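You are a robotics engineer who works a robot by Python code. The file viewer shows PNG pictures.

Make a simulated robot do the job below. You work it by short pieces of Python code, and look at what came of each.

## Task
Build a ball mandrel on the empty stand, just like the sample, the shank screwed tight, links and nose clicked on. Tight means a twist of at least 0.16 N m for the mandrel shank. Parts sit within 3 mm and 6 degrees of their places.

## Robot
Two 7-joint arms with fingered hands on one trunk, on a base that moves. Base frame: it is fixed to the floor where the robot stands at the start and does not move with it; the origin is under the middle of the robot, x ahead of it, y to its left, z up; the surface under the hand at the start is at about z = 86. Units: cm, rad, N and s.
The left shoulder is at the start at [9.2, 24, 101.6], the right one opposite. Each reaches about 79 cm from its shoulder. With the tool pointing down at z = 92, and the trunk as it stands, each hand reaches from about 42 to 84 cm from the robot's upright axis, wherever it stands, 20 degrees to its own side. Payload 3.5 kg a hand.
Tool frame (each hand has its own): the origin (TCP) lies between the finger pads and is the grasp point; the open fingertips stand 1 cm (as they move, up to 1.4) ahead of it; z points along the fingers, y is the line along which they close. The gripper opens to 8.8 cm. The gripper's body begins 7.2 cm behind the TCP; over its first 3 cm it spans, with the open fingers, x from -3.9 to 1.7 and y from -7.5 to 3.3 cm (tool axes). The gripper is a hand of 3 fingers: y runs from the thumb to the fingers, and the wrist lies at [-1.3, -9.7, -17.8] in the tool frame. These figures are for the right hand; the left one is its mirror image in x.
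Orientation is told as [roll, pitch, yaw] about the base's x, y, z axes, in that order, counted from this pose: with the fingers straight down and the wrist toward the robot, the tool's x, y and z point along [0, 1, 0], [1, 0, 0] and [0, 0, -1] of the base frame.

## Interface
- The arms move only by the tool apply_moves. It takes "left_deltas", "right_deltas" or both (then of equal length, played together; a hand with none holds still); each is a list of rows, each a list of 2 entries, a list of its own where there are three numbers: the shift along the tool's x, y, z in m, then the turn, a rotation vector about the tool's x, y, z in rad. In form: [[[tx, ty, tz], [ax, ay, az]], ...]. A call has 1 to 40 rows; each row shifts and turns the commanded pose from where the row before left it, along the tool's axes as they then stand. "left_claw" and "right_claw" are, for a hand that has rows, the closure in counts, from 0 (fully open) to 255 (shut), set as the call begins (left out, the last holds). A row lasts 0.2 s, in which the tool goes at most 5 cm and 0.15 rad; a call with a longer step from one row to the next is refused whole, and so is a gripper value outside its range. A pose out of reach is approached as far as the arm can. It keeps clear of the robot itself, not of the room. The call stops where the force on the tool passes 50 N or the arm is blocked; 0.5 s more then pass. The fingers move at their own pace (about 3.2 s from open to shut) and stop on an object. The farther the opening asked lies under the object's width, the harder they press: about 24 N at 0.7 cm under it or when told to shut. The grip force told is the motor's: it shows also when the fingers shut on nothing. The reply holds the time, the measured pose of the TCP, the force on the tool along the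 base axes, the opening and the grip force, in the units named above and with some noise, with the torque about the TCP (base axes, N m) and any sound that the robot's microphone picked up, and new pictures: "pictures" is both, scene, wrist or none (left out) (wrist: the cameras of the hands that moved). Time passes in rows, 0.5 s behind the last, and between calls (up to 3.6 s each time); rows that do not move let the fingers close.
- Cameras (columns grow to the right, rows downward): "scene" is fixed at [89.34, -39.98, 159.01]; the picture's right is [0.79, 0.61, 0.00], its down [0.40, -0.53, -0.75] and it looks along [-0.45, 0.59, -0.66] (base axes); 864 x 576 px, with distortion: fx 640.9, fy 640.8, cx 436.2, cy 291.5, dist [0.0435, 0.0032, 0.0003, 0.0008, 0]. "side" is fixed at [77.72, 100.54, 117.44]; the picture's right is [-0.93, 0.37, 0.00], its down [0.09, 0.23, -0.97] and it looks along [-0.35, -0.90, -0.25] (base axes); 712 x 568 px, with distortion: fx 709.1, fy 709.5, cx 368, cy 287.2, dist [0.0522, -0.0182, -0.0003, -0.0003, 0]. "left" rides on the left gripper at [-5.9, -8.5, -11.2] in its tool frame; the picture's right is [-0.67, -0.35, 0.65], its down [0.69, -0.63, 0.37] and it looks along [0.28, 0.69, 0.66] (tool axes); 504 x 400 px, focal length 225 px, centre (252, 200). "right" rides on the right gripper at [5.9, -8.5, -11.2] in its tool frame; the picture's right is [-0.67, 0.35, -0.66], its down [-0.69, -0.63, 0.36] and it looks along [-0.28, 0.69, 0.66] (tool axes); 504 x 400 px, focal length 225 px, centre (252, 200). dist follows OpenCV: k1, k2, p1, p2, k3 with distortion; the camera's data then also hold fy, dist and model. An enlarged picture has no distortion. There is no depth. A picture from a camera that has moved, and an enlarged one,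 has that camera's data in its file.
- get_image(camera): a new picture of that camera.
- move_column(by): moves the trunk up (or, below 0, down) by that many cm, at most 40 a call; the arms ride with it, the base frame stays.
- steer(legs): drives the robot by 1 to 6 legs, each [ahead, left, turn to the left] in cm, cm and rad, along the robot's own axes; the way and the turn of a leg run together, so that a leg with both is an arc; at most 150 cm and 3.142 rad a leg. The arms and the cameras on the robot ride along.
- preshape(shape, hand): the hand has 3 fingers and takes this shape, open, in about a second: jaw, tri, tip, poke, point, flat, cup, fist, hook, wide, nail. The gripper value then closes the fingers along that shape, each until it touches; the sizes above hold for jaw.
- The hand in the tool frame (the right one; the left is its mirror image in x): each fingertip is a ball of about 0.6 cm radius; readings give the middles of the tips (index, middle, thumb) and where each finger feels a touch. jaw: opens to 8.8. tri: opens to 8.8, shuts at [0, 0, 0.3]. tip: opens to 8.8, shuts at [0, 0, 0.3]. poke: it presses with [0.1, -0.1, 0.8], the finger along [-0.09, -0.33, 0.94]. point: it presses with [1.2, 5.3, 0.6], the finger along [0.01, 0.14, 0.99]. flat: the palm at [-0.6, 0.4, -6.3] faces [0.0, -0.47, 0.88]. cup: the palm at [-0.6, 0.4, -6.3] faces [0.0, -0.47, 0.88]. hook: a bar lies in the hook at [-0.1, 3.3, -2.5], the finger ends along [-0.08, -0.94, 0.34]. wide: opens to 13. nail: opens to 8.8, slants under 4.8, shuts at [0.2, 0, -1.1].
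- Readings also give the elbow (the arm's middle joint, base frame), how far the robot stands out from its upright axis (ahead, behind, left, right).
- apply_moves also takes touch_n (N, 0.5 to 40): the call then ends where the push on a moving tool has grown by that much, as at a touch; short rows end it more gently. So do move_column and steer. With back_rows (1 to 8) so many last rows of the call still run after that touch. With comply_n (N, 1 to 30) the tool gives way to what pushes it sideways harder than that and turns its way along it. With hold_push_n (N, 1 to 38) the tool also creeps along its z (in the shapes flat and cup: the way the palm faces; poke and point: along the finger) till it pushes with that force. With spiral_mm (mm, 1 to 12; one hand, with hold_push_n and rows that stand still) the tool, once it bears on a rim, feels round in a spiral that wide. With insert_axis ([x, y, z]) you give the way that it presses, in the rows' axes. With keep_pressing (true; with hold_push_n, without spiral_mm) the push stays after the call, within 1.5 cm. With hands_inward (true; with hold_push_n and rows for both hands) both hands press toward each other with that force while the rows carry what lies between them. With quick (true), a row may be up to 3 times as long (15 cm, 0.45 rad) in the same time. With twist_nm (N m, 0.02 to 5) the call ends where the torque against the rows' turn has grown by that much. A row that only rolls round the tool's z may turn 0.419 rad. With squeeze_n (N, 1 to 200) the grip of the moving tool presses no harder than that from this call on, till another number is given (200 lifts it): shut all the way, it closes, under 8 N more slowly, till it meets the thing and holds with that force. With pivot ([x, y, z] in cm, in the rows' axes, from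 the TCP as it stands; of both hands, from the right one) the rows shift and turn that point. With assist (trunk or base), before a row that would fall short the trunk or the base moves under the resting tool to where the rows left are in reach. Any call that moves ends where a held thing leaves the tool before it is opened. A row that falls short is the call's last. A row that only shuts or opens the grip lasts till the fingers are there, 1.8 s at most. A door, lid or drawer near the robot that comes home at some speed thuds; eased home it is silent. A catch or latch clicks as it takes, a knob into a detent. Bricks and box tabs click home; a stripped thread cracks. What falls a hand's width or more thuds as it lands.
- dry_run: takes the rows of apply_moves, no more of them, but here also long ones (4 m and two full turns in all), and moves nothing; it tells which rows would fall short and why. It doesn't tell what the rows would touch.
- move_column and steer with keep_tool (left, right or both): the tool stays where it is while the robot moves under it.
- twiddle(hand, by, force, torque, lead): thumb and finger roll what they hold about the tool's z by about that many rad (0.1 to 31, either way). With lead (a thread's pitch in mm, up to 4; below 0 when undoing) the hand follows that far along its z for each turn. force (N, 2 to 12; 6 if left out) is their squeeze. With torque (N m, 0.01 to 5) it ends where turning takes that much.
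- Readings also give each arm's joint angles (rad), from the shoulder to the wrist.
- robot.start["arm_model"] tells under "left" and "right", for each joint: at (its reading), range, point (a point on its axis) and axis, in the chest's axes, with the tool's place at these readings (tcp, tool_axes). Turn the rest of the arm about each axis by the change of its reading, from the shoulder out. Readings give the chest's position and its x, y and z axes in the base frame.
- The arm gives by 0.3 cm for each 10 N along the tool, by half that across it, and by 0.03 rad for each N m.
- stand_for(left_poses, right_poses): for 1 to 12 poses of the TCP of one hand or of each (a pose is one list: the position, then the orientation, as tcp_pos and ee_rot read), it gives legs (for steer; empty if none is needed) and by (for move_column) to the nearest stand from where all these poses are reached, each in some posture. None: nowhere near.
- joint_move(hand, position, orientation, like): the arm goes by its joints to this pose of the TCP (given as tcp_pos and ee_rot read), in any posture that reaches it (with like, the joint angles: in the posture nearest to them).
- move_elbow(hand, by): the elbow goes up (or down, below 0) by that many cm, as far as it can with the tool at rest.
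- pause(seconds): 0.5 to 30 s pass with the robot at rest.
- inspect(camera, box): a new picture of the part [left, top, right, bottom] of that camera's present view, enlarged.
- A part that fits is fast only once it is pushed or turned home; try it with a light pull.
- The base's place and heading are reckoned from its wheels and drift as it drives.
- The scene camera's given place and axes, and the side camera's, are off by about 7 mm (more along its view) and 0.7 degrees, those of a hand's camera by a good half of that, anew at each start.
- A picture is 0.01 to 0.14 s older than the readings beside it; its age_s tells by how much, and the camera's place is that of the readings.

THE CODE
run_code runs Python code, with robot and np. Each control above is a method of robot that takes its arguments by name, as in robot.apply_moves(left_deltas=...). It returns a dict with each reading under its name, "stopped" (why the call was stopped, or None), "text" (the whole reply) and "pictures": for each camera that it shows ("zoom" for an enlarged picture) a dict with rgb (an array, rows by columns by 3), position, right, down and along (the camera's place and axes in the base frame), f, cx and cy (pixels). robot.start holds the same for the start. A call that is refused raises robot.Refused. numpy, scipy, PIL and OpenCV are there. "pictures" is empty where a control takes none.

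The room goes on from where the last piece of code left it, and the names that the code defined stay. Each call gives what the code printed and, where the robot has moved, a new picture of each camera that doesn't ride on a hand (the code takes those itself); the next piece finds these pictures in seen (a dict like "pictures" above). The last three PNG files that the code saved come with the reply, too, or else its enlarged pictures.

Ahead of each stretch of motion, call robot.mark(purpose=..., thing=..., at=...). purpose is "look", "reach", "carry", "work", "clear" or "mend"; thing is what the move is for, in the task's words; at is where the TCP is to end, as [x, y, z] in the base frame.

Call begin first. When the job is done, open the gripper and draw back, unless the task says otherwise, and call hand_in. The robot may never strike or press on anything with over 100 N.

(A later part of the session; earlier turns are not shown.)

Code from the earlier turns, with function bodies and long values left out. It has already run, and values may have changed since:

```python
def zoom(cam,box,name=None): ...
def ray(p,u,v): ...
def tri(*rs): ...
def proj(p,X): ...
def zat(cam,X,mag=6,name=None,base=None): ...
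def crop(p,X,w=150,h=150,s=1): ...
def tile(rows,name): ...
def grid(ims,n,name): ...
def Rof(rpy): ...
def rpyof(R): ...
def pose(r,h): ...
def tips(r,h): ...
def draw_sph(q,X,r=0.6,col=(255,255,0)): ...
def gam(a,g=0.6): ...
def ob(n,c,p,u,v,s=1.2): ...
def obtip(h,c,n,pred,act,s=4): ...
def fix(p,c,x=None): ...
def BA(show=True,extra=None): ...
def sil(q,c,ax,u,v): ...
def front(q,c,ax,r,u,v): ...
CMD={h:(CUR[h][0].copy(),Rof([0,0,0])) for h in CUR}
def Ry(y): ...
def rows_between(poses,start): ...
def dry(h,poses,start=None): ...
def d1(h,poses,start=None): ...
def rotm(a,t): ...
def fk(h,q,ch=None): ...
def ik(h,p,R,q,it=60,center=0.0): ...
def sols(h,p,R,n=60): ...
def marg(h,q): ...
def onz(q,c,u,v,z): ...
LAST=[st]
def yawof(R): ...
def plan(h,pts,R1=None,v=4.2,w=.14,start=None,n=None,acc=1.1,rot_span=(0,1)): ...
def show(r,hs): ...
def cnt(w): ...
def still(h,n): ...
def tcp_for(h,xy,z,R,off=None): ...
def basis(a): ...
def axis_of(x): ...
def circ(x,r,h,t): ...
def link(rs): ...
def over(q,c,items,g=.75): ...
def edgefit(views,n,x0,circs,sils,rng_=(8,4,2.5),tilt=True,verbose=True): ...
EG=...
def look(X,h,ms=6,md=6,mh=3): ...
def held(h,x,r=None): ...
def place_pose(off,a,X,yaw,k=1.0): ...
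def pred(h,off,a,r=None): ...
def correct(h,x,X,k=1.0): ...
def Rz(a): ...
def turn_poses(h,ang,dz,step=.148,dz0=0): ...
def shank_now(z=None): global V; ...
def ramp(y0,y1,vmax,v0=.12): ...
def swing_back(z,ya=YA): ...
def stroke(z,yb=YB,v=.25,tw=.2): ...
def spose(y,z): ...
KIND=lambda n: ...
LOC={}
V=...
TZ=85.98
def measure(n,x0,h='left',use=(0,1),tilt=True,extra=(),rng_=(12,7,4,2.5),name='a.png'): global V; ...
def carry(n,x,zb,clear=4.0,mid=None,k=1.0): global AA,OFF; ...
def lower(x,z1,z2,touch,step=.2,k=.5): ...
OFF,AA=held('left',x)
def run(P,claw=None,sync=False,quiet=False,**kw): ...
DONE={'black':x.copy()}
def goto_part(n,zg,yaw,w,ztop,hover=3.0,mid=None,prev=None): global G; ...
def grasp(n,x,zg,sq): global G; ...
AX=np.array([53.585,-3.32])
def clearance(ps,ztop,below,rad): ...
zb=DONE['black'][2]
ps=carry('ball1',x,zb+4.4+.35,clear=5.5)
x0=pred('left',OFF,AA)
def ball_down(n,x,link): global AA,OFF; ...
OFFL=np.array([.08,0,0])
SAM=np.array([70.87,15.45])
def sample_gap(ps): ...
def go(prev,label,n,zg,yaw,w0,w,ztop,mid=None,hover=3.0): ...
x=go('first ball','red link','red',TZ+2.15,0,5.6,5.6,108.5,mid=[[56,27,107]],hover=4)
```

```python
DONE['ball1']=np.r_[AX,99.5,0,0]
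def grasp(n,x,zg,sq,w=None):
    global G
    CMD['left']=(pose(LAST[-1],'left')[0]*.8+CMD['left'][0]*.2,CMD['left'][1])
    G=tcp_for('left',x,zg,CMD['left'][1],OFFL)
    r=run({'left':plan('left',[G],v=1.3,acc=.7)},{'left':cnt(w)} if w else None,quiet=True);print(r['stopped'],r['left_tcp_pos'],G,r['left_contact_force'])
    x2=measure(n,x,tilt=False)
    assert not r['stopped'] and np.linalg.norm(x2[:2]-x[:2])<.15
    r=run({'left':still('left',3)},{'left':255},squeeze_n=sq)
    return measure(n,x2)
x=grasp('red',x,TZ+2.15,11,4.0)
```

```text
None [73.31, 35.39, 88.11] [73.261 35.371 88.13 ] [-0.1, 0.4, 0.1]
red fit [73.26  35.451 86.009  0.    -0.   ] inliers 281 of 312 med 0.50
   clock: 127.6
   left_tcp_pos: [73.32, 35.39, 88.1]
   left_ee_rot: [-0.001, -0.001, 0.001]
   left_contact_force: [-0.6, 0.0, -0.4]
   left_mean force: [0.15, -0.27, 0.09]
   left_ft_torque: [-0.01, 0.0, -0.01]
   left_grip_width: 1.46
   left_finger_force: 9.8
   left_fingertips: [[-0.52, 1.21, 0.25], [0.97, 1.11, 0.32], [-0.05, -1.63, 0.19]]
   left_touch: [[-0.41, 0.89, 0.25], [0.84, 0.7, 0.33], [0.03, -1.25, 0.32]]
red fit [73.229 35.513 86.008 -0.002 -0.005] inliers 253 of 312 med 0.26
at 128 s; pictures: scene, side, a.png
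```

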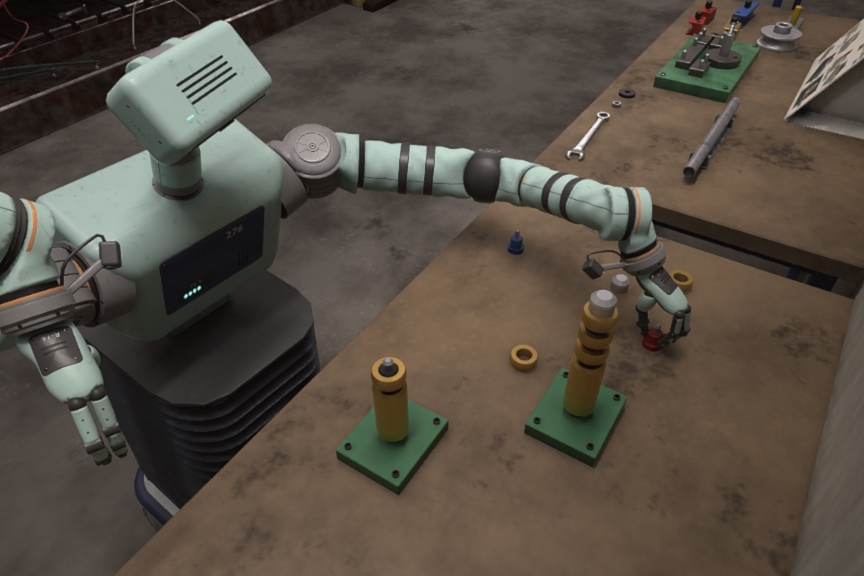

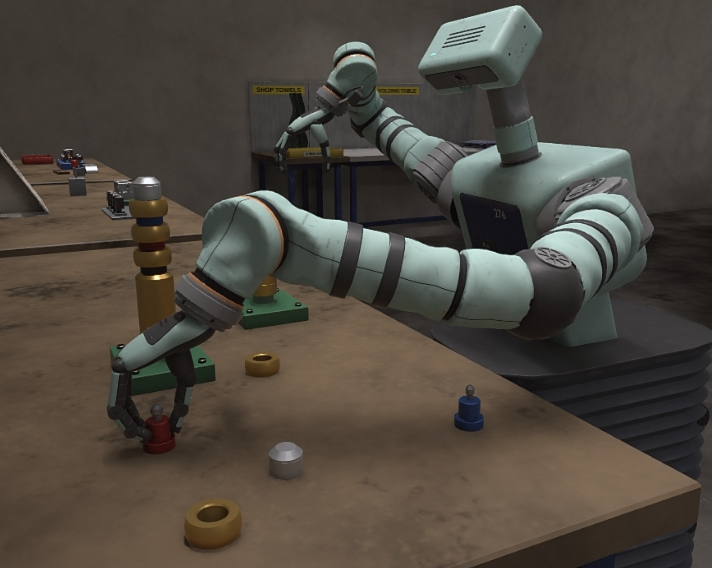

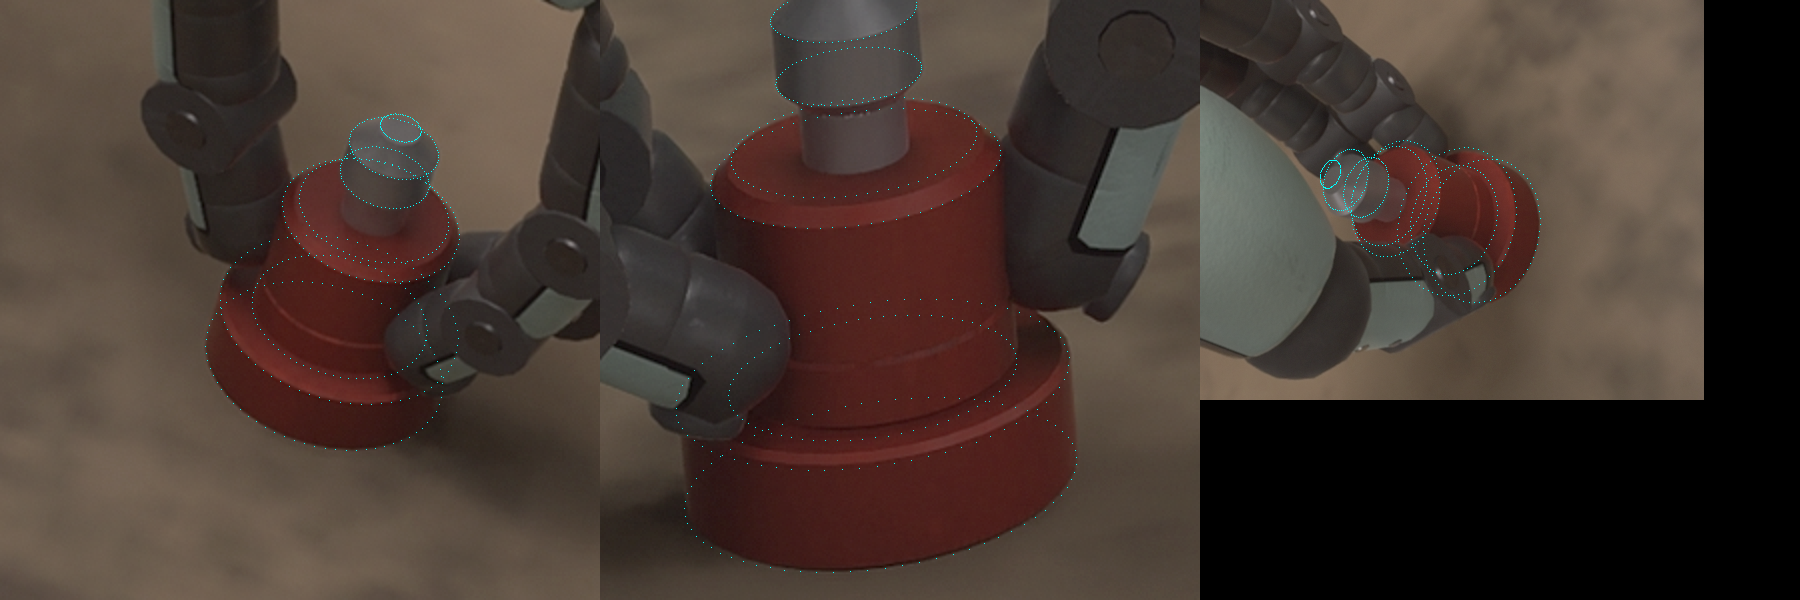

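```python
ZTOP=DONE['black'][2]+2.9
ps=carry('red',x,ZTOP+1.5+.6,clear=4.5,mid=lambda t:[[56,27,t-1]]);print('clear',clearance(ps,ZTOP+1.5,2.1,3.5),sample_gap(ps))
assert clearance(ps,ZTOP+1.5,2.1,3.5)>.8 and sample_gap(ps)>3
robot.mark(purpose='carry',thing='red link',at=[*AX,ZTOP+2.1])
r=run({'left':ps})
x0=pred('left',OFF,AA);print(x0,CMD['left'][0])
x=measure('red',x0,extra=[('black',DONE['black'])])
```

```text
in hand [ 0.125 -0.093  2.092] [-0.006 -0.001 -1.   ]
19 every row is in reach
clear 2.16 6.9
   clock: 132.6
   left_tcp_pos: [53.62, -3.3, 105.64]
   left_ee_rot: [-0.005, -0.001, -0.299]
   left_contact_force: [0.1, -0.2, -1.0]
   left_ft_torque: [0.03, 0.02, -0.01]
   left_grip_width: 1.41
   left_finger_force: 10.8
   left_fingertips: [[-0.64, 1.19, 0.45], [0.93, 1.27, 0.31], [0.01, -1.5, 0.15]]
   left_touch: [[-0.38, 0.87, 0.38], [0.69, 0.77, 0.29], [-0.06, -1.08, 0.25]]
[ 53.567  -3.163 103.547  -0.002  -0.001] [ 53.643  -3.455 105.641]
red fit [ 53.311  -3.266 103.485   0.023   0.002] inliers 218 of 312 med 0.49
at 133 s; pictures: scene, side, a.png
```

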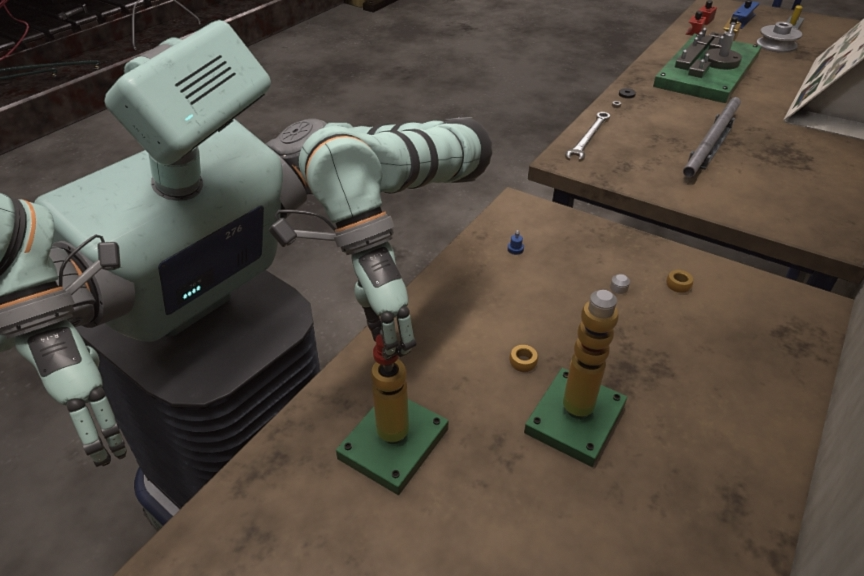

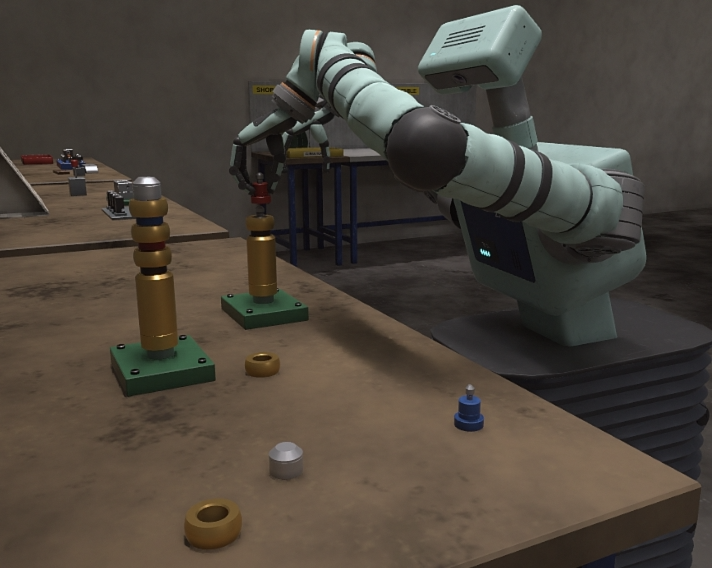

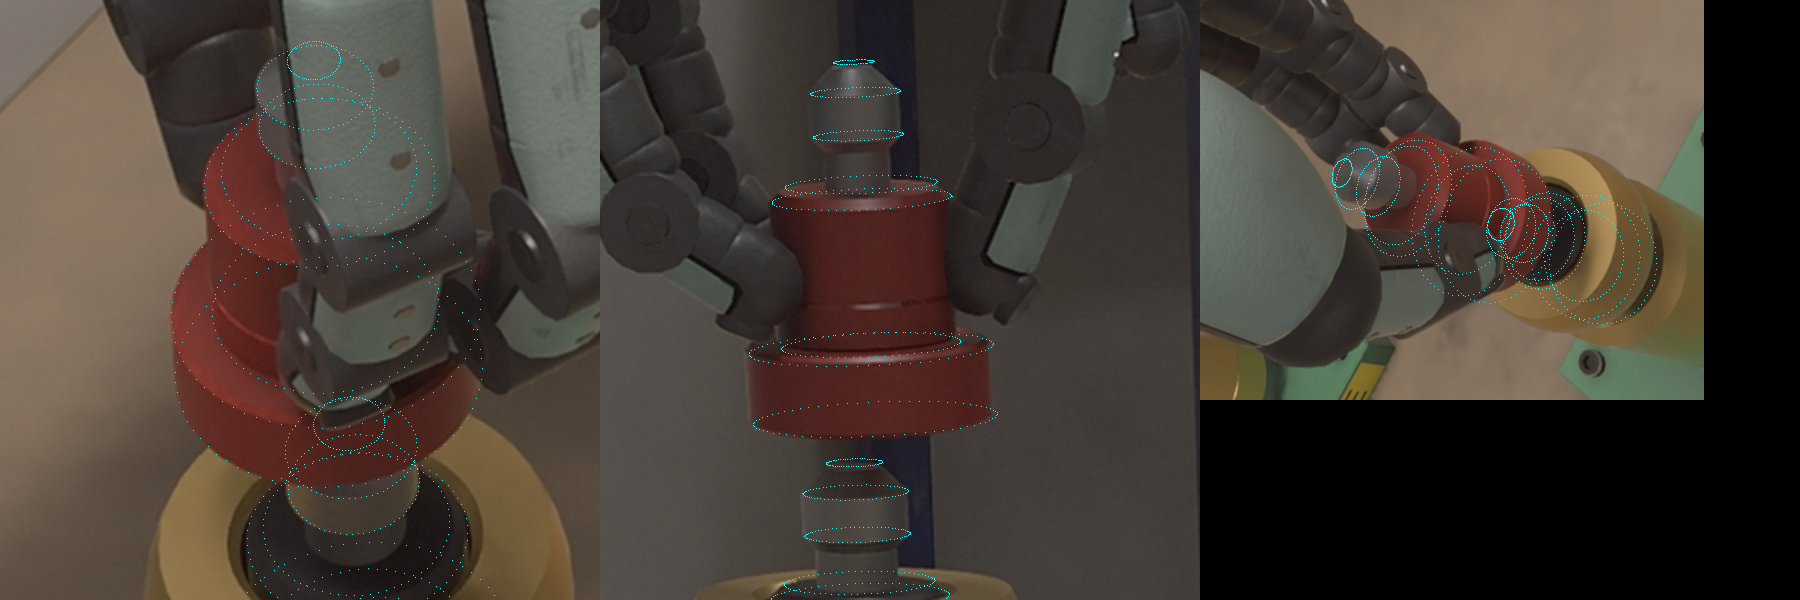

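```python
x[0]+=.04;x[1]-=.07
OFF,AA=held('left',x)
r=lower(x,ZTOP+1.6,ZTOP-.2,5)
x0=pred('left',OFF,AA);print(x0,ZTOP,CMD['left'][0])
x=measure('red',x0)
```

```text
clock: 135.7
   left_tcp_pos: [53.83, -3.33, 103.77]
   left_ee_rot: [-0.006, -0.011, -0.298]
   left_contact_force: [0.5, -0.8, 2.1]
   left_ft_torque: [-0.02, 0.01, 0.0]
   left_grip_width: 1.46
   left_finger_force: 11.0
   left_fingertips: [[-0.59, 1.29, 0.25], [0.97, 1.15, 0.38], [-0.12, -1.56, 0.27]]
   left_touch: [[-0.48, 0.96, 0.27], [0.64, 0.77, 0.31], [0.05, -1.24, 0.23]]
   stopped in row 11 (left hand): the force on the tool changed by as much as was asked; the commanded pose now lies on the row's line, as far along as the tool got
[ 53.581  -3.374 101.613   0.014   0.006] 101.44757821426181 [ 53.852  -3.441 103.77 ]
red fit [ 53.61   -3.297 101.538   0.011  -0.   ] inliers 224 of 312 med 0.44
at 136 s; pictures: scene, side, a.png
```

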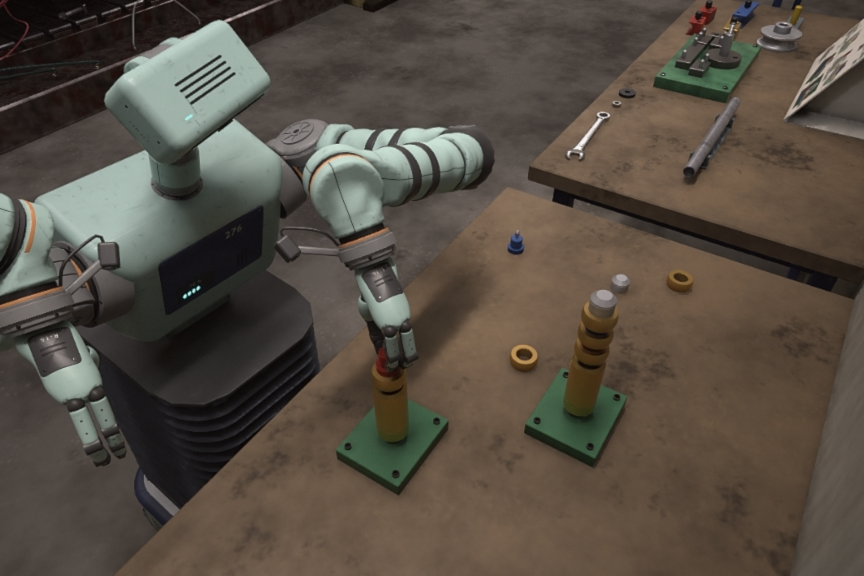

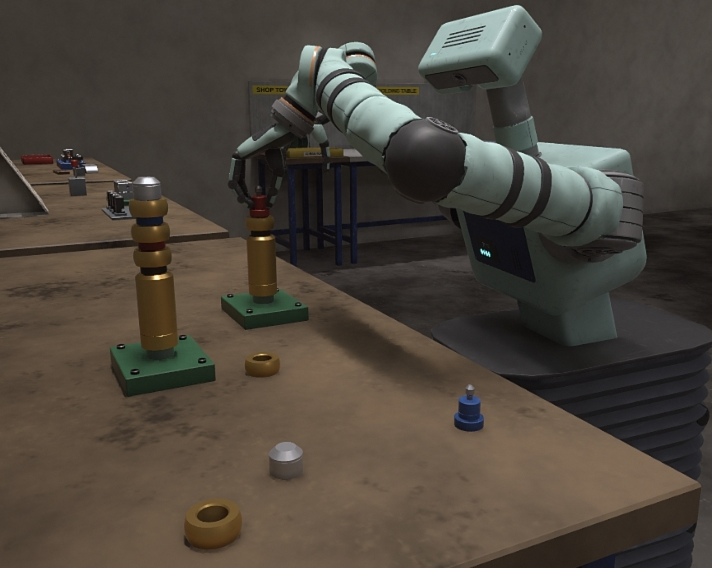

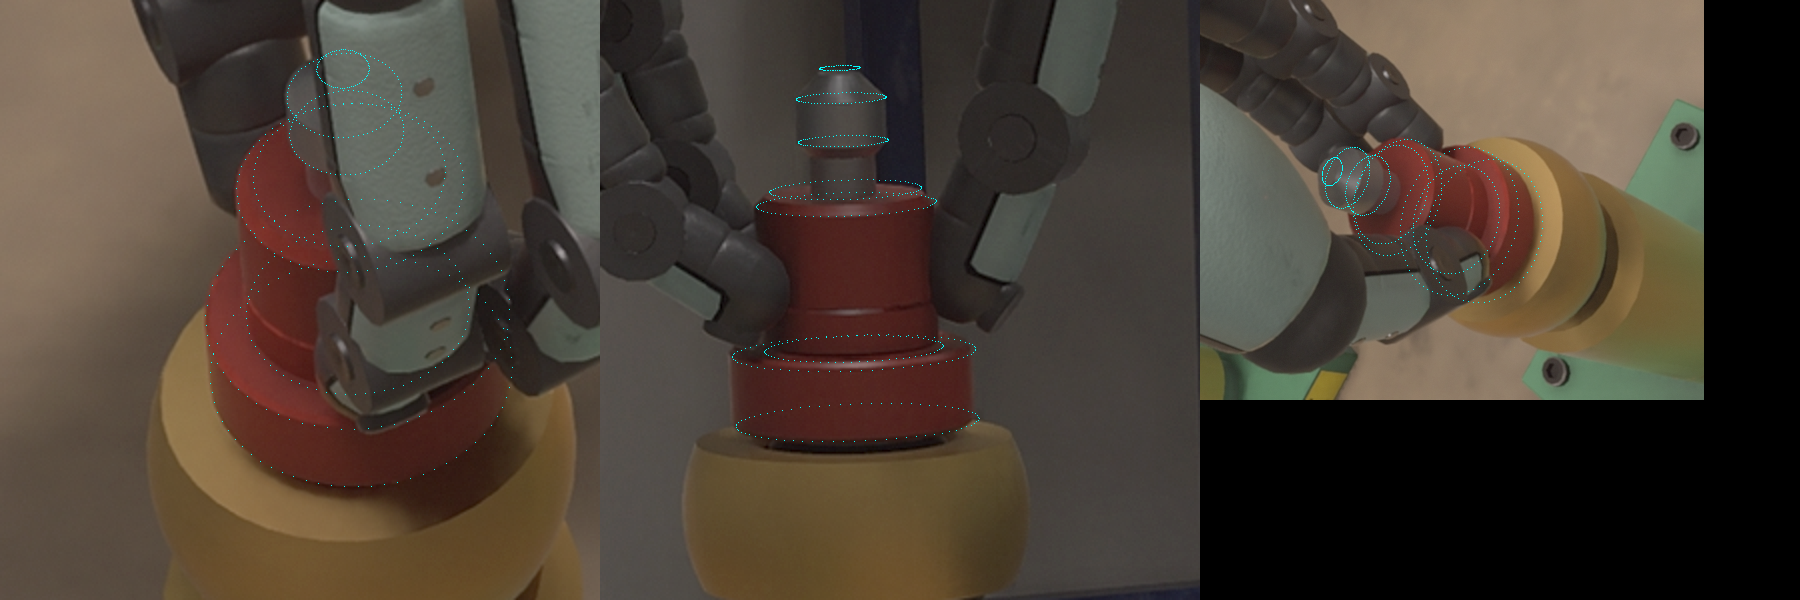

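```python
def press(label,depth=1.2,touch=16,**kw):
    c,Rc=CMD['left']
    robot.mark(purpose='work',thing=label,at=(c-[0,0,.4]).tolist())
    n=int(round(depth/.12))
    return run({'left':[(c-[0,0,depth*i/n],Rc) for i in range(1,n+1)]},touch_n=touch,**kw)
def pull(label,extra=.2):
    c,Rc=CMD['left'];r=LAST[-1];d=max(r['left_contact_force'][2],0)*.045+extra
    robot.mark(purpose='work',thing=label,at=(c+[0,0,d]).tolist())
    return run({'left':[(c+[0,0,d*a],Rc) for a in(.3,.6,.85,1)]})
r=press('red link');print(CMD['left'][0])
x=measure('red',x)
if 'snap' in r['text'] or 'click' in r['text']:
    r=pull('red link');x=measure('red',x)
```

```text
clock: 138.2
   left_tcp_pos: [53.84, -3.36, 103.45]
   left_ee_rot: [-0.002, -0.013, -0.298]
   left_contact_force: [-0.3, 0.2, 4.7]
   left_ft_torque: [-0.02, 0.05, -0.03]
   left_grip_width: 1.57
   left_finger_force: 11.2
   left_fingertips: [[-0.59, 1.29, 0.25], [0.97, 1.15, 0.38], [-0.12, -1.56, 0.27]]
   left_touch: [[-0.53, 0.78, 0.34], [0.67, 0.84, 0.3], [-0.04, -1.19, 0.19]]
   heard: snap
   stopped in row 10 (left hand): the force on the tool changed by as much as was asked; the commanded pose now lies on the row's line, as far along as the tool got
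[ 53.852  -3.441 103.45 ]
red fit [ 53.567  -3.307 101.425   0.006  -0.004] inliers 194 of 312 med 0.50
   clock: 139.2
   left_tcp_pos: [53.83, -3.35, 103.55]
   left_ee_rot: [-0.004, -0.007, -0.297]
   left_contact_force: [-1.7, -1.3, -3.8]
   left_ft_torque: [-0.01, -0.01, 0.02]
   left_grip_width: 1.49
   left_finger_force: 11.6
   left_fingertips: [[-0.59, 1.29, 0.25], [0.97, 1.15, 0.38], [-0.12, -1.56, 0.27]]
   left_touch: [[-0.49, 0.79, 0.27], [0.67, 0.69, 0.3], [0.02, -1.21, 0.21]]
red fit [ 53.575  -3.307 101.423   0.004  -0.003] inliers 191 of 312 med 0.53
at 139 s; pictures: scene, side, a.png
```

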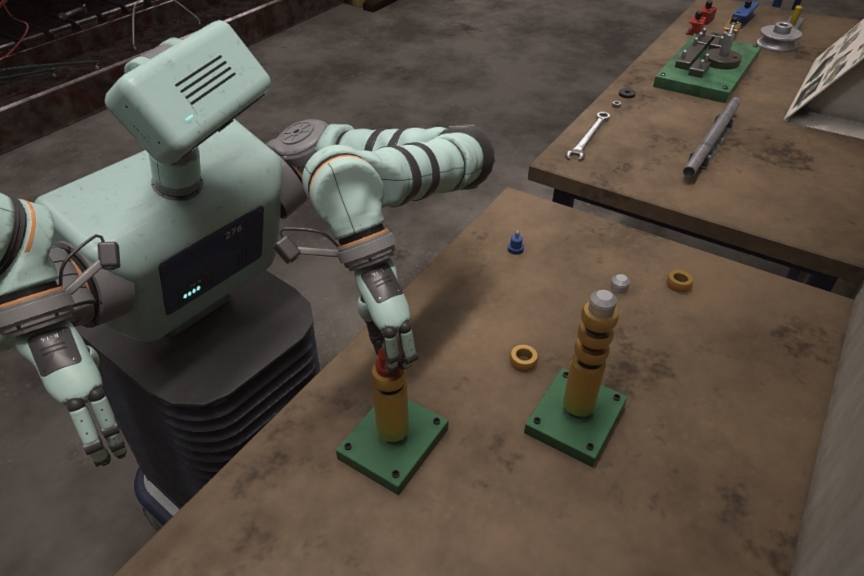

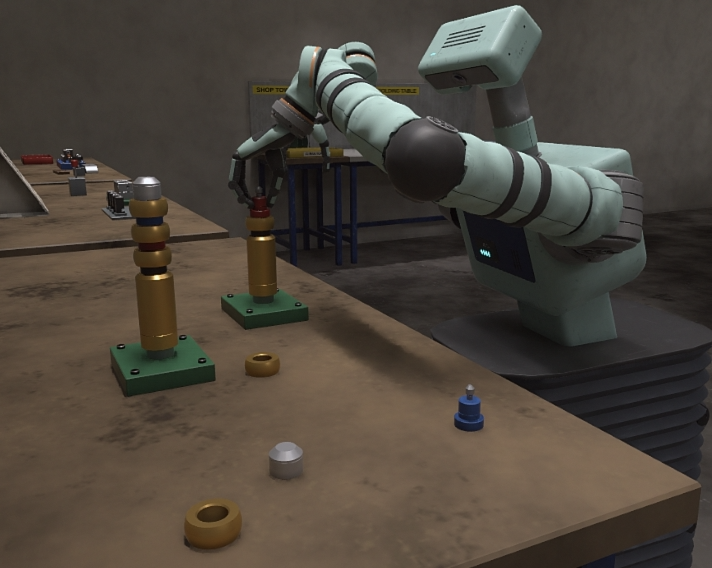

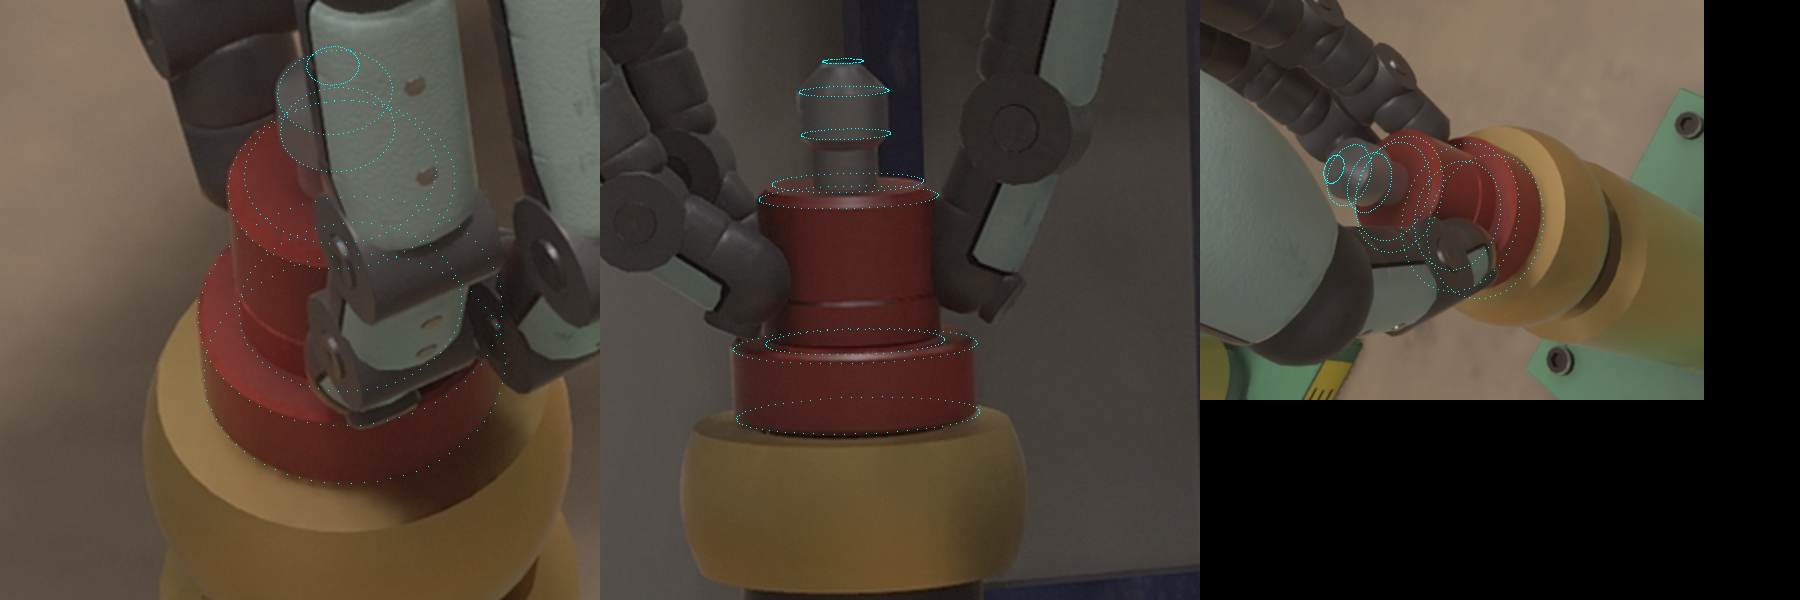

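```python
DONE['red']=x.copy()
x=go('red link','second ball','ball2',TZ+1.2,-.1,3.8,5.7,111.5)
DONE['red']=measure('red',DONE['red'],h=None,name='b.png',rng_=(5,3,2.5))
```

```text
ball2 fit [59.461 19.971 85.975  0.     0.   ] inliers 242 of 256 med 0.44
14 every row is in reach
sample gap 3.8
None 3.68 None
   clock: 144.3
   left_tcp_pos: [59.52, 19.92, 89.97]
   left_ee_rot: [-0.006, -0.003, -0.104]
   left_contact_force: [0.0, 0.1, -0.6]
   left_ft_torque: [-0.04, -0.02, 0.03]
   left_grip_width: 5.53
   left_finger_force: 0.1
   left_fingertips: [[-0.53, 3.4, 0.24], [0.94, 3.39, 0.3], [0.05, -3.55, 0.13]]
[59.453 19.891 90.18 ] [33.53, 45.16, 101.25]
ball2 fit [59.463 19.97  85.975  0.     0.   ] inliers 224 of 256 med 0.46
red fit [ 53.572  -3.32  101.429   0.001   0.001] inliers 263 of 312 med 0.42
at 144 s; pictures: scene, side, a.png, b.png
```

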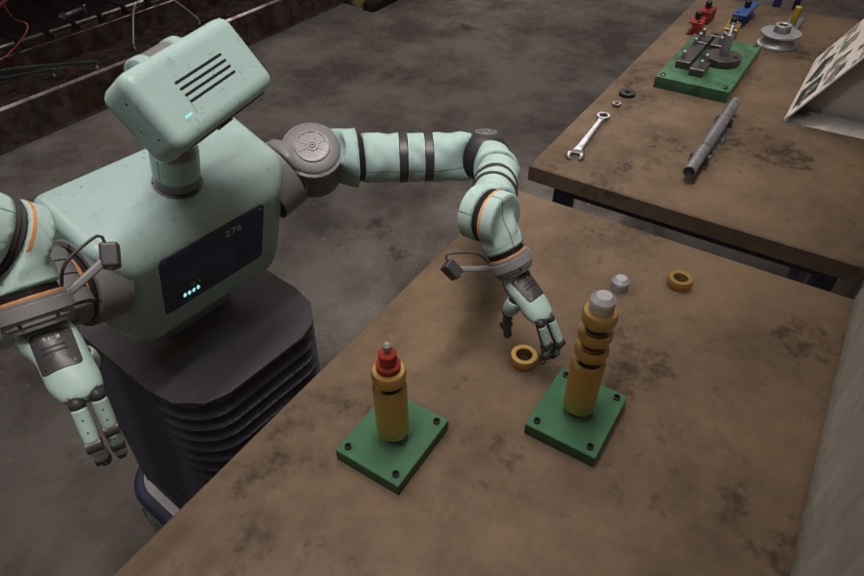

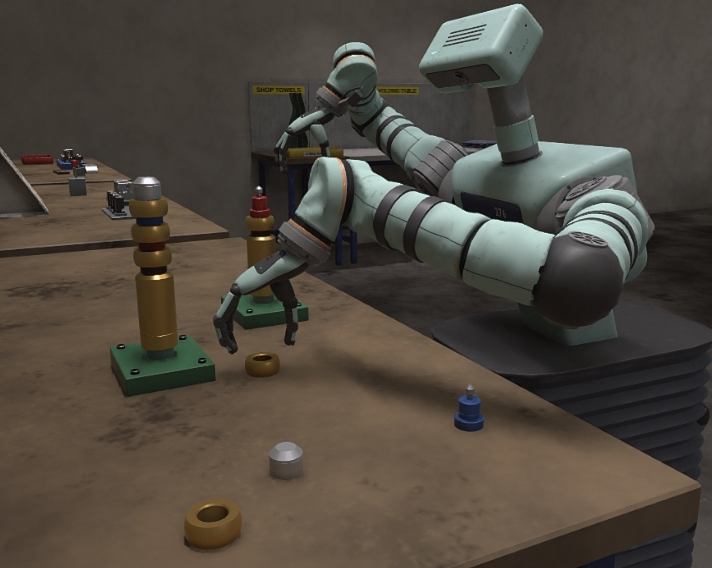

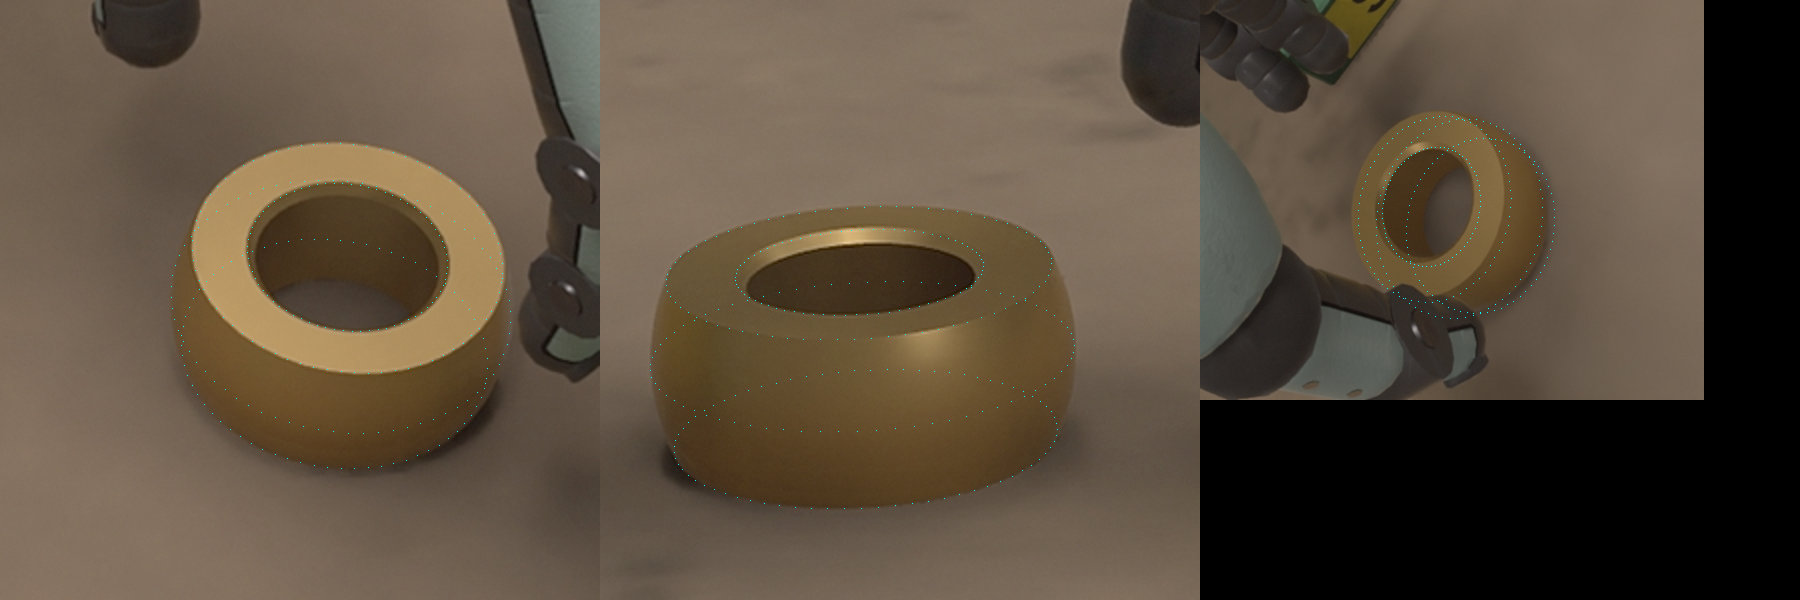

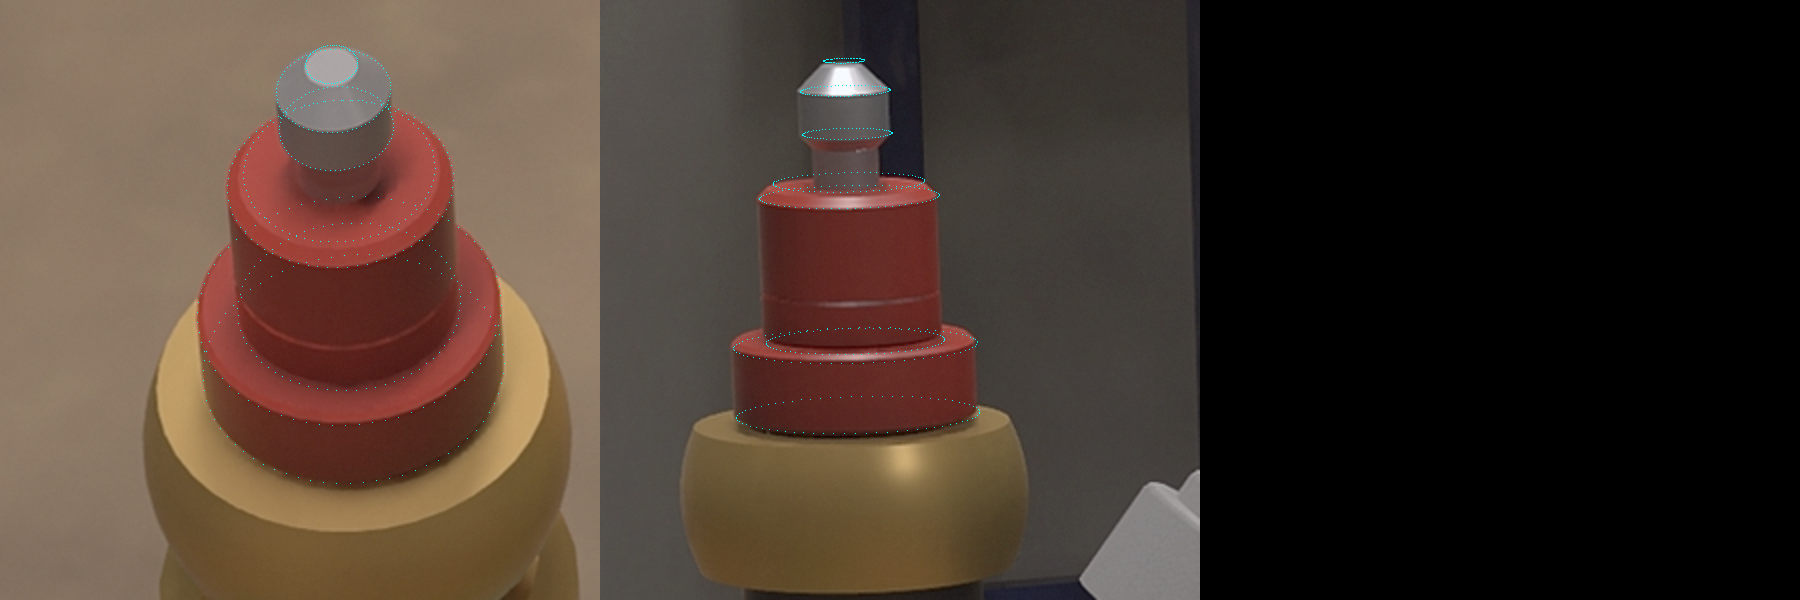

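```python
x=grasp('ball2',x,TZ+1.2,11)
r=LAST[-1]
assert np.hypot(x[3],x[4])<.06 and 3.1<r['left_grip_width']<4.1 and r['left_finger_force']>6
zb=DONE['red'][2]
ps=carry('ball2',x,zb+4.4+.35,clear=5.5);print('clear',clearance(ps,zb+4.4,1.3,4.5),sample_gap(ps))
assert clearance(ps,zb+4.4,1.3,4.5)>.8 and sample_gap(ps)>2.5
robot.mark(purpose='carry',thing='second ball',at=[*AX,zb+.9+1.27])
r=run({'left':ps})
x0=pred('left',OFF,AA);print(x0,CMD['left'][0])
x=measure('ball2',x0,extra=[('red',DONE['red'])])
```

```text
None [59.42, 19.77, 87.12] [59.455 19.89  87.18 ] [0.0, -0.2, 0.2]
ball2 fit [59.459 19.968 85.974  0.     0.   ] inliers 218 of 256 med 0.29
   clock: 147.3
   left_tcp_pos: [59.43, 19.78, 87.14]
   left_ee_rot: [-0.006, -0.003, -0.104]
   left_contact_force: [0.7, -0.4, 0.4]
   left_mean force: [-0.1, -0.03, 0.09]
   left_ft_torque: [-0.04, 0.01, -0.01]
   left_grip_width: 3.63
   left_finger_force: 8.8
   left_fingertips: [[-0.5, 2.4, 0.31], [0.94, 2.35, 0.26], [-0.01, -2.43, 0.22]]
   left_touch: [[-0.36, 2.1, 0.32], [0.68, 2.07, 0.29], [0.1, -2.06, 0.15]]
ball2 fit [59.387 19.987 85.976  0.006  0.002] inliers 214 of 256 med 0.32
in hand [ 0.209 -0.068  1.162] [-0.004  0.009 -1.   ]
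13 every row is in reach
clear 2.08 3.8
   clock: 151.1
   left_tcp_pos: [53.61, -3.53, 107.33]
   left_ee_rot: [-0.005, -0.009, -0.299]
   left_contact_force: [0.3, -0.1, -0.6]
   left_ft_torque: [0.03, -0.02, 0.01]
   left_grip_width: 3.53
   left_finger_force: 10.9
   left_fingertips: [[-0.5, 2.4, 0.31], [0.95, 2.33, 0.25], [-0.01, -2.43, 0.22]]
   left_touch: [[-0.36, 2.02, 0.3], [0.78, 2.03, 0.26], [0.01, -2.03, 0.32]]
[ 53.615  -3.319 106.166   0.      0.001] [ 53.58   -3.532 107.342]
ball2 fit [ 53.49   -3.371 106.153   0.06   -0.046] inliers 100 of 256 med 0.87
at 151 s; pictures: scene, side, a.png
```

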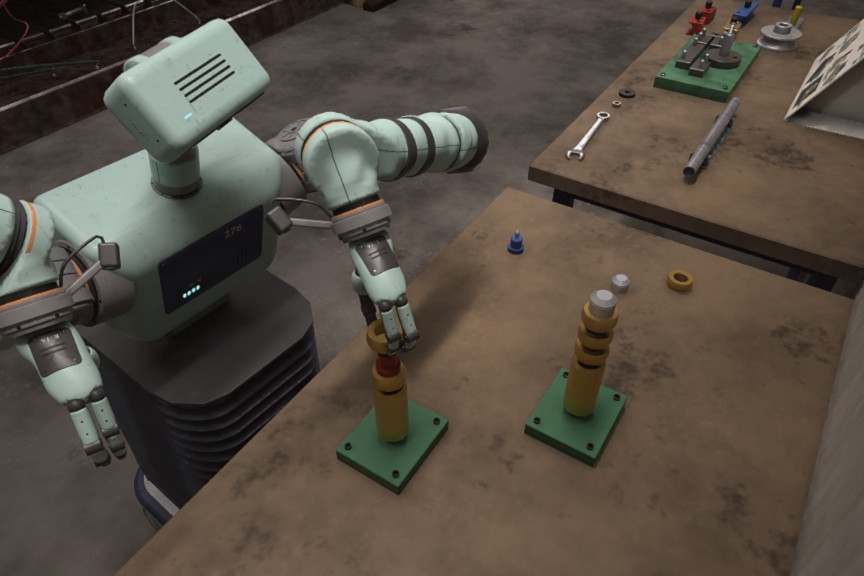

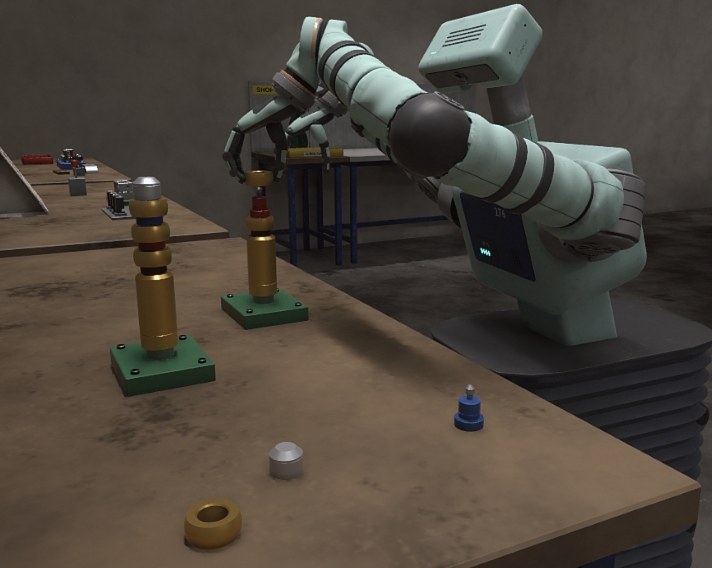

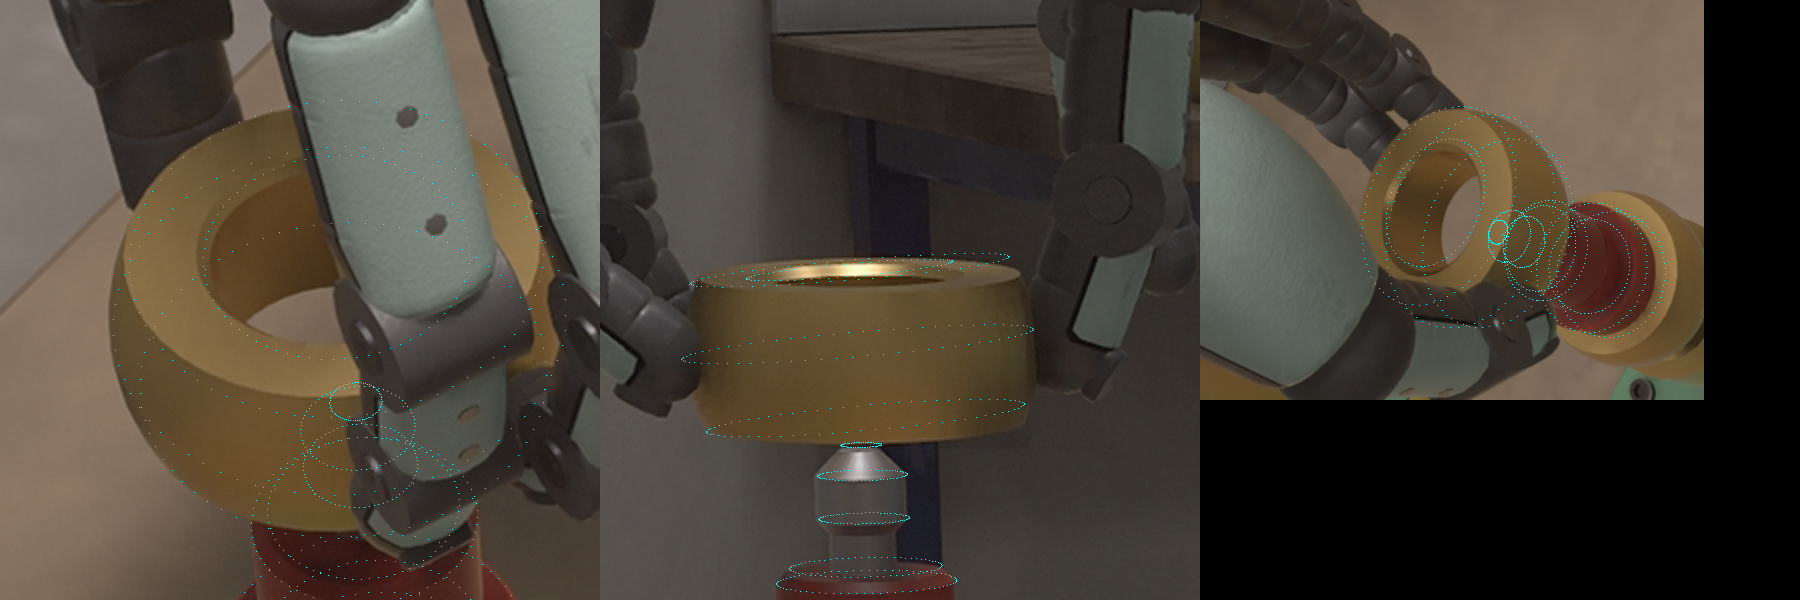

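```python
import io,contextlib,re
def bestfit(views,n,x0,tilt=True):
    out=[]
    for d in([0,0,0],[-.12,0,-.1],[.1,0,-.1],[0,-.12,-.05],[0,.12,.05],[-.1,.05,.1]):
        for first in((False,True) if tilt else(False,)):
            s=io.StringIO()
            with contextlib.redirect_stdout(s):
                y=edgefit(views,n,np.r_[x0[:3]+d,x0[3:]],*EG[KIND(n)],tilt=first,rng_=(8,4))
                y=edgefit(views,n,y,*EG[KIND(n)],tilt=tilt,rng_=(3,2.5))
            l=s.getvalue().strip().split('\n')[-1];out.append((int(re.search(r'inliers (\d+)',l).group(1)),l,y))
    b=max(out,key=lambda t:t[0]);print(b[1]);return b[2]
def measure(n,x0,h='left',use=(0,1),tilt=True,extra=(),rng_=None,name='a.png'):
    global V
    x0=np.r_[x0,0,0][:5];c0=x0[:3]+[0,0,1.2]
    V=look(c0,h,6,6,3.5)
    x=bestfit([V[i] for i in use],n,x0,tilt)
    grid([over(crop(q,c0,150,150,2) if c!=h else q,c,[(KIND(n),x)]+list(extra)) for q,c in V],3 if h else 2,name);return x
x=measure('ball2',x0,name='b.png')
assert np.hypot(x[3],x[4])<.03
x=ball_down('ball2',x,'red')
```

```text
ball2 fit [ 53.457  -3.394 106.081   0.005   0.015] inliers 169 of 256 med 0.32
[53.59, -3.42, 105.75] [0.3, -0.3, -1.5]
ball2 fit [ 53.557  -3.309 104.667  -0.002   0.009] inliers 176 of 256 med 0.37
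   clock: 155.0
   left_tcp_pos: [53.53, -3.5, 103.59]
   left_ee_rot: [0.008, -0.004, -0.298]
   left_contact_force: [0.6, -2.2, 1.0]
   left_ft_torque: [-0.02, -0.01, -0.03]
   left_grip_width: 3.61
   left_finger_force: 11.7
   left_fingertips: [[-0.5, 2.4, 0.31], [0.91, 2.38, 0.3], [-0.01, -2.43, 0.22]]
   left_touch: [[-0.39, 2.08, 0.29], [0.66, 2.12, 0.28], [-0.02, -2.11, 0.18]]
   stopped in row 11 (left hand): the force on the tool changed by as much as was asked; the commanded pose now lies on the row's line, as far along as the tool got
ball2 fit [ 53.524  -3.283 102.393   0.005   0.006] inliers 182 of 256 med 0.33
want z 102.32856088585156
at 155 s; pictures: scene, side, b.png, a.png
```

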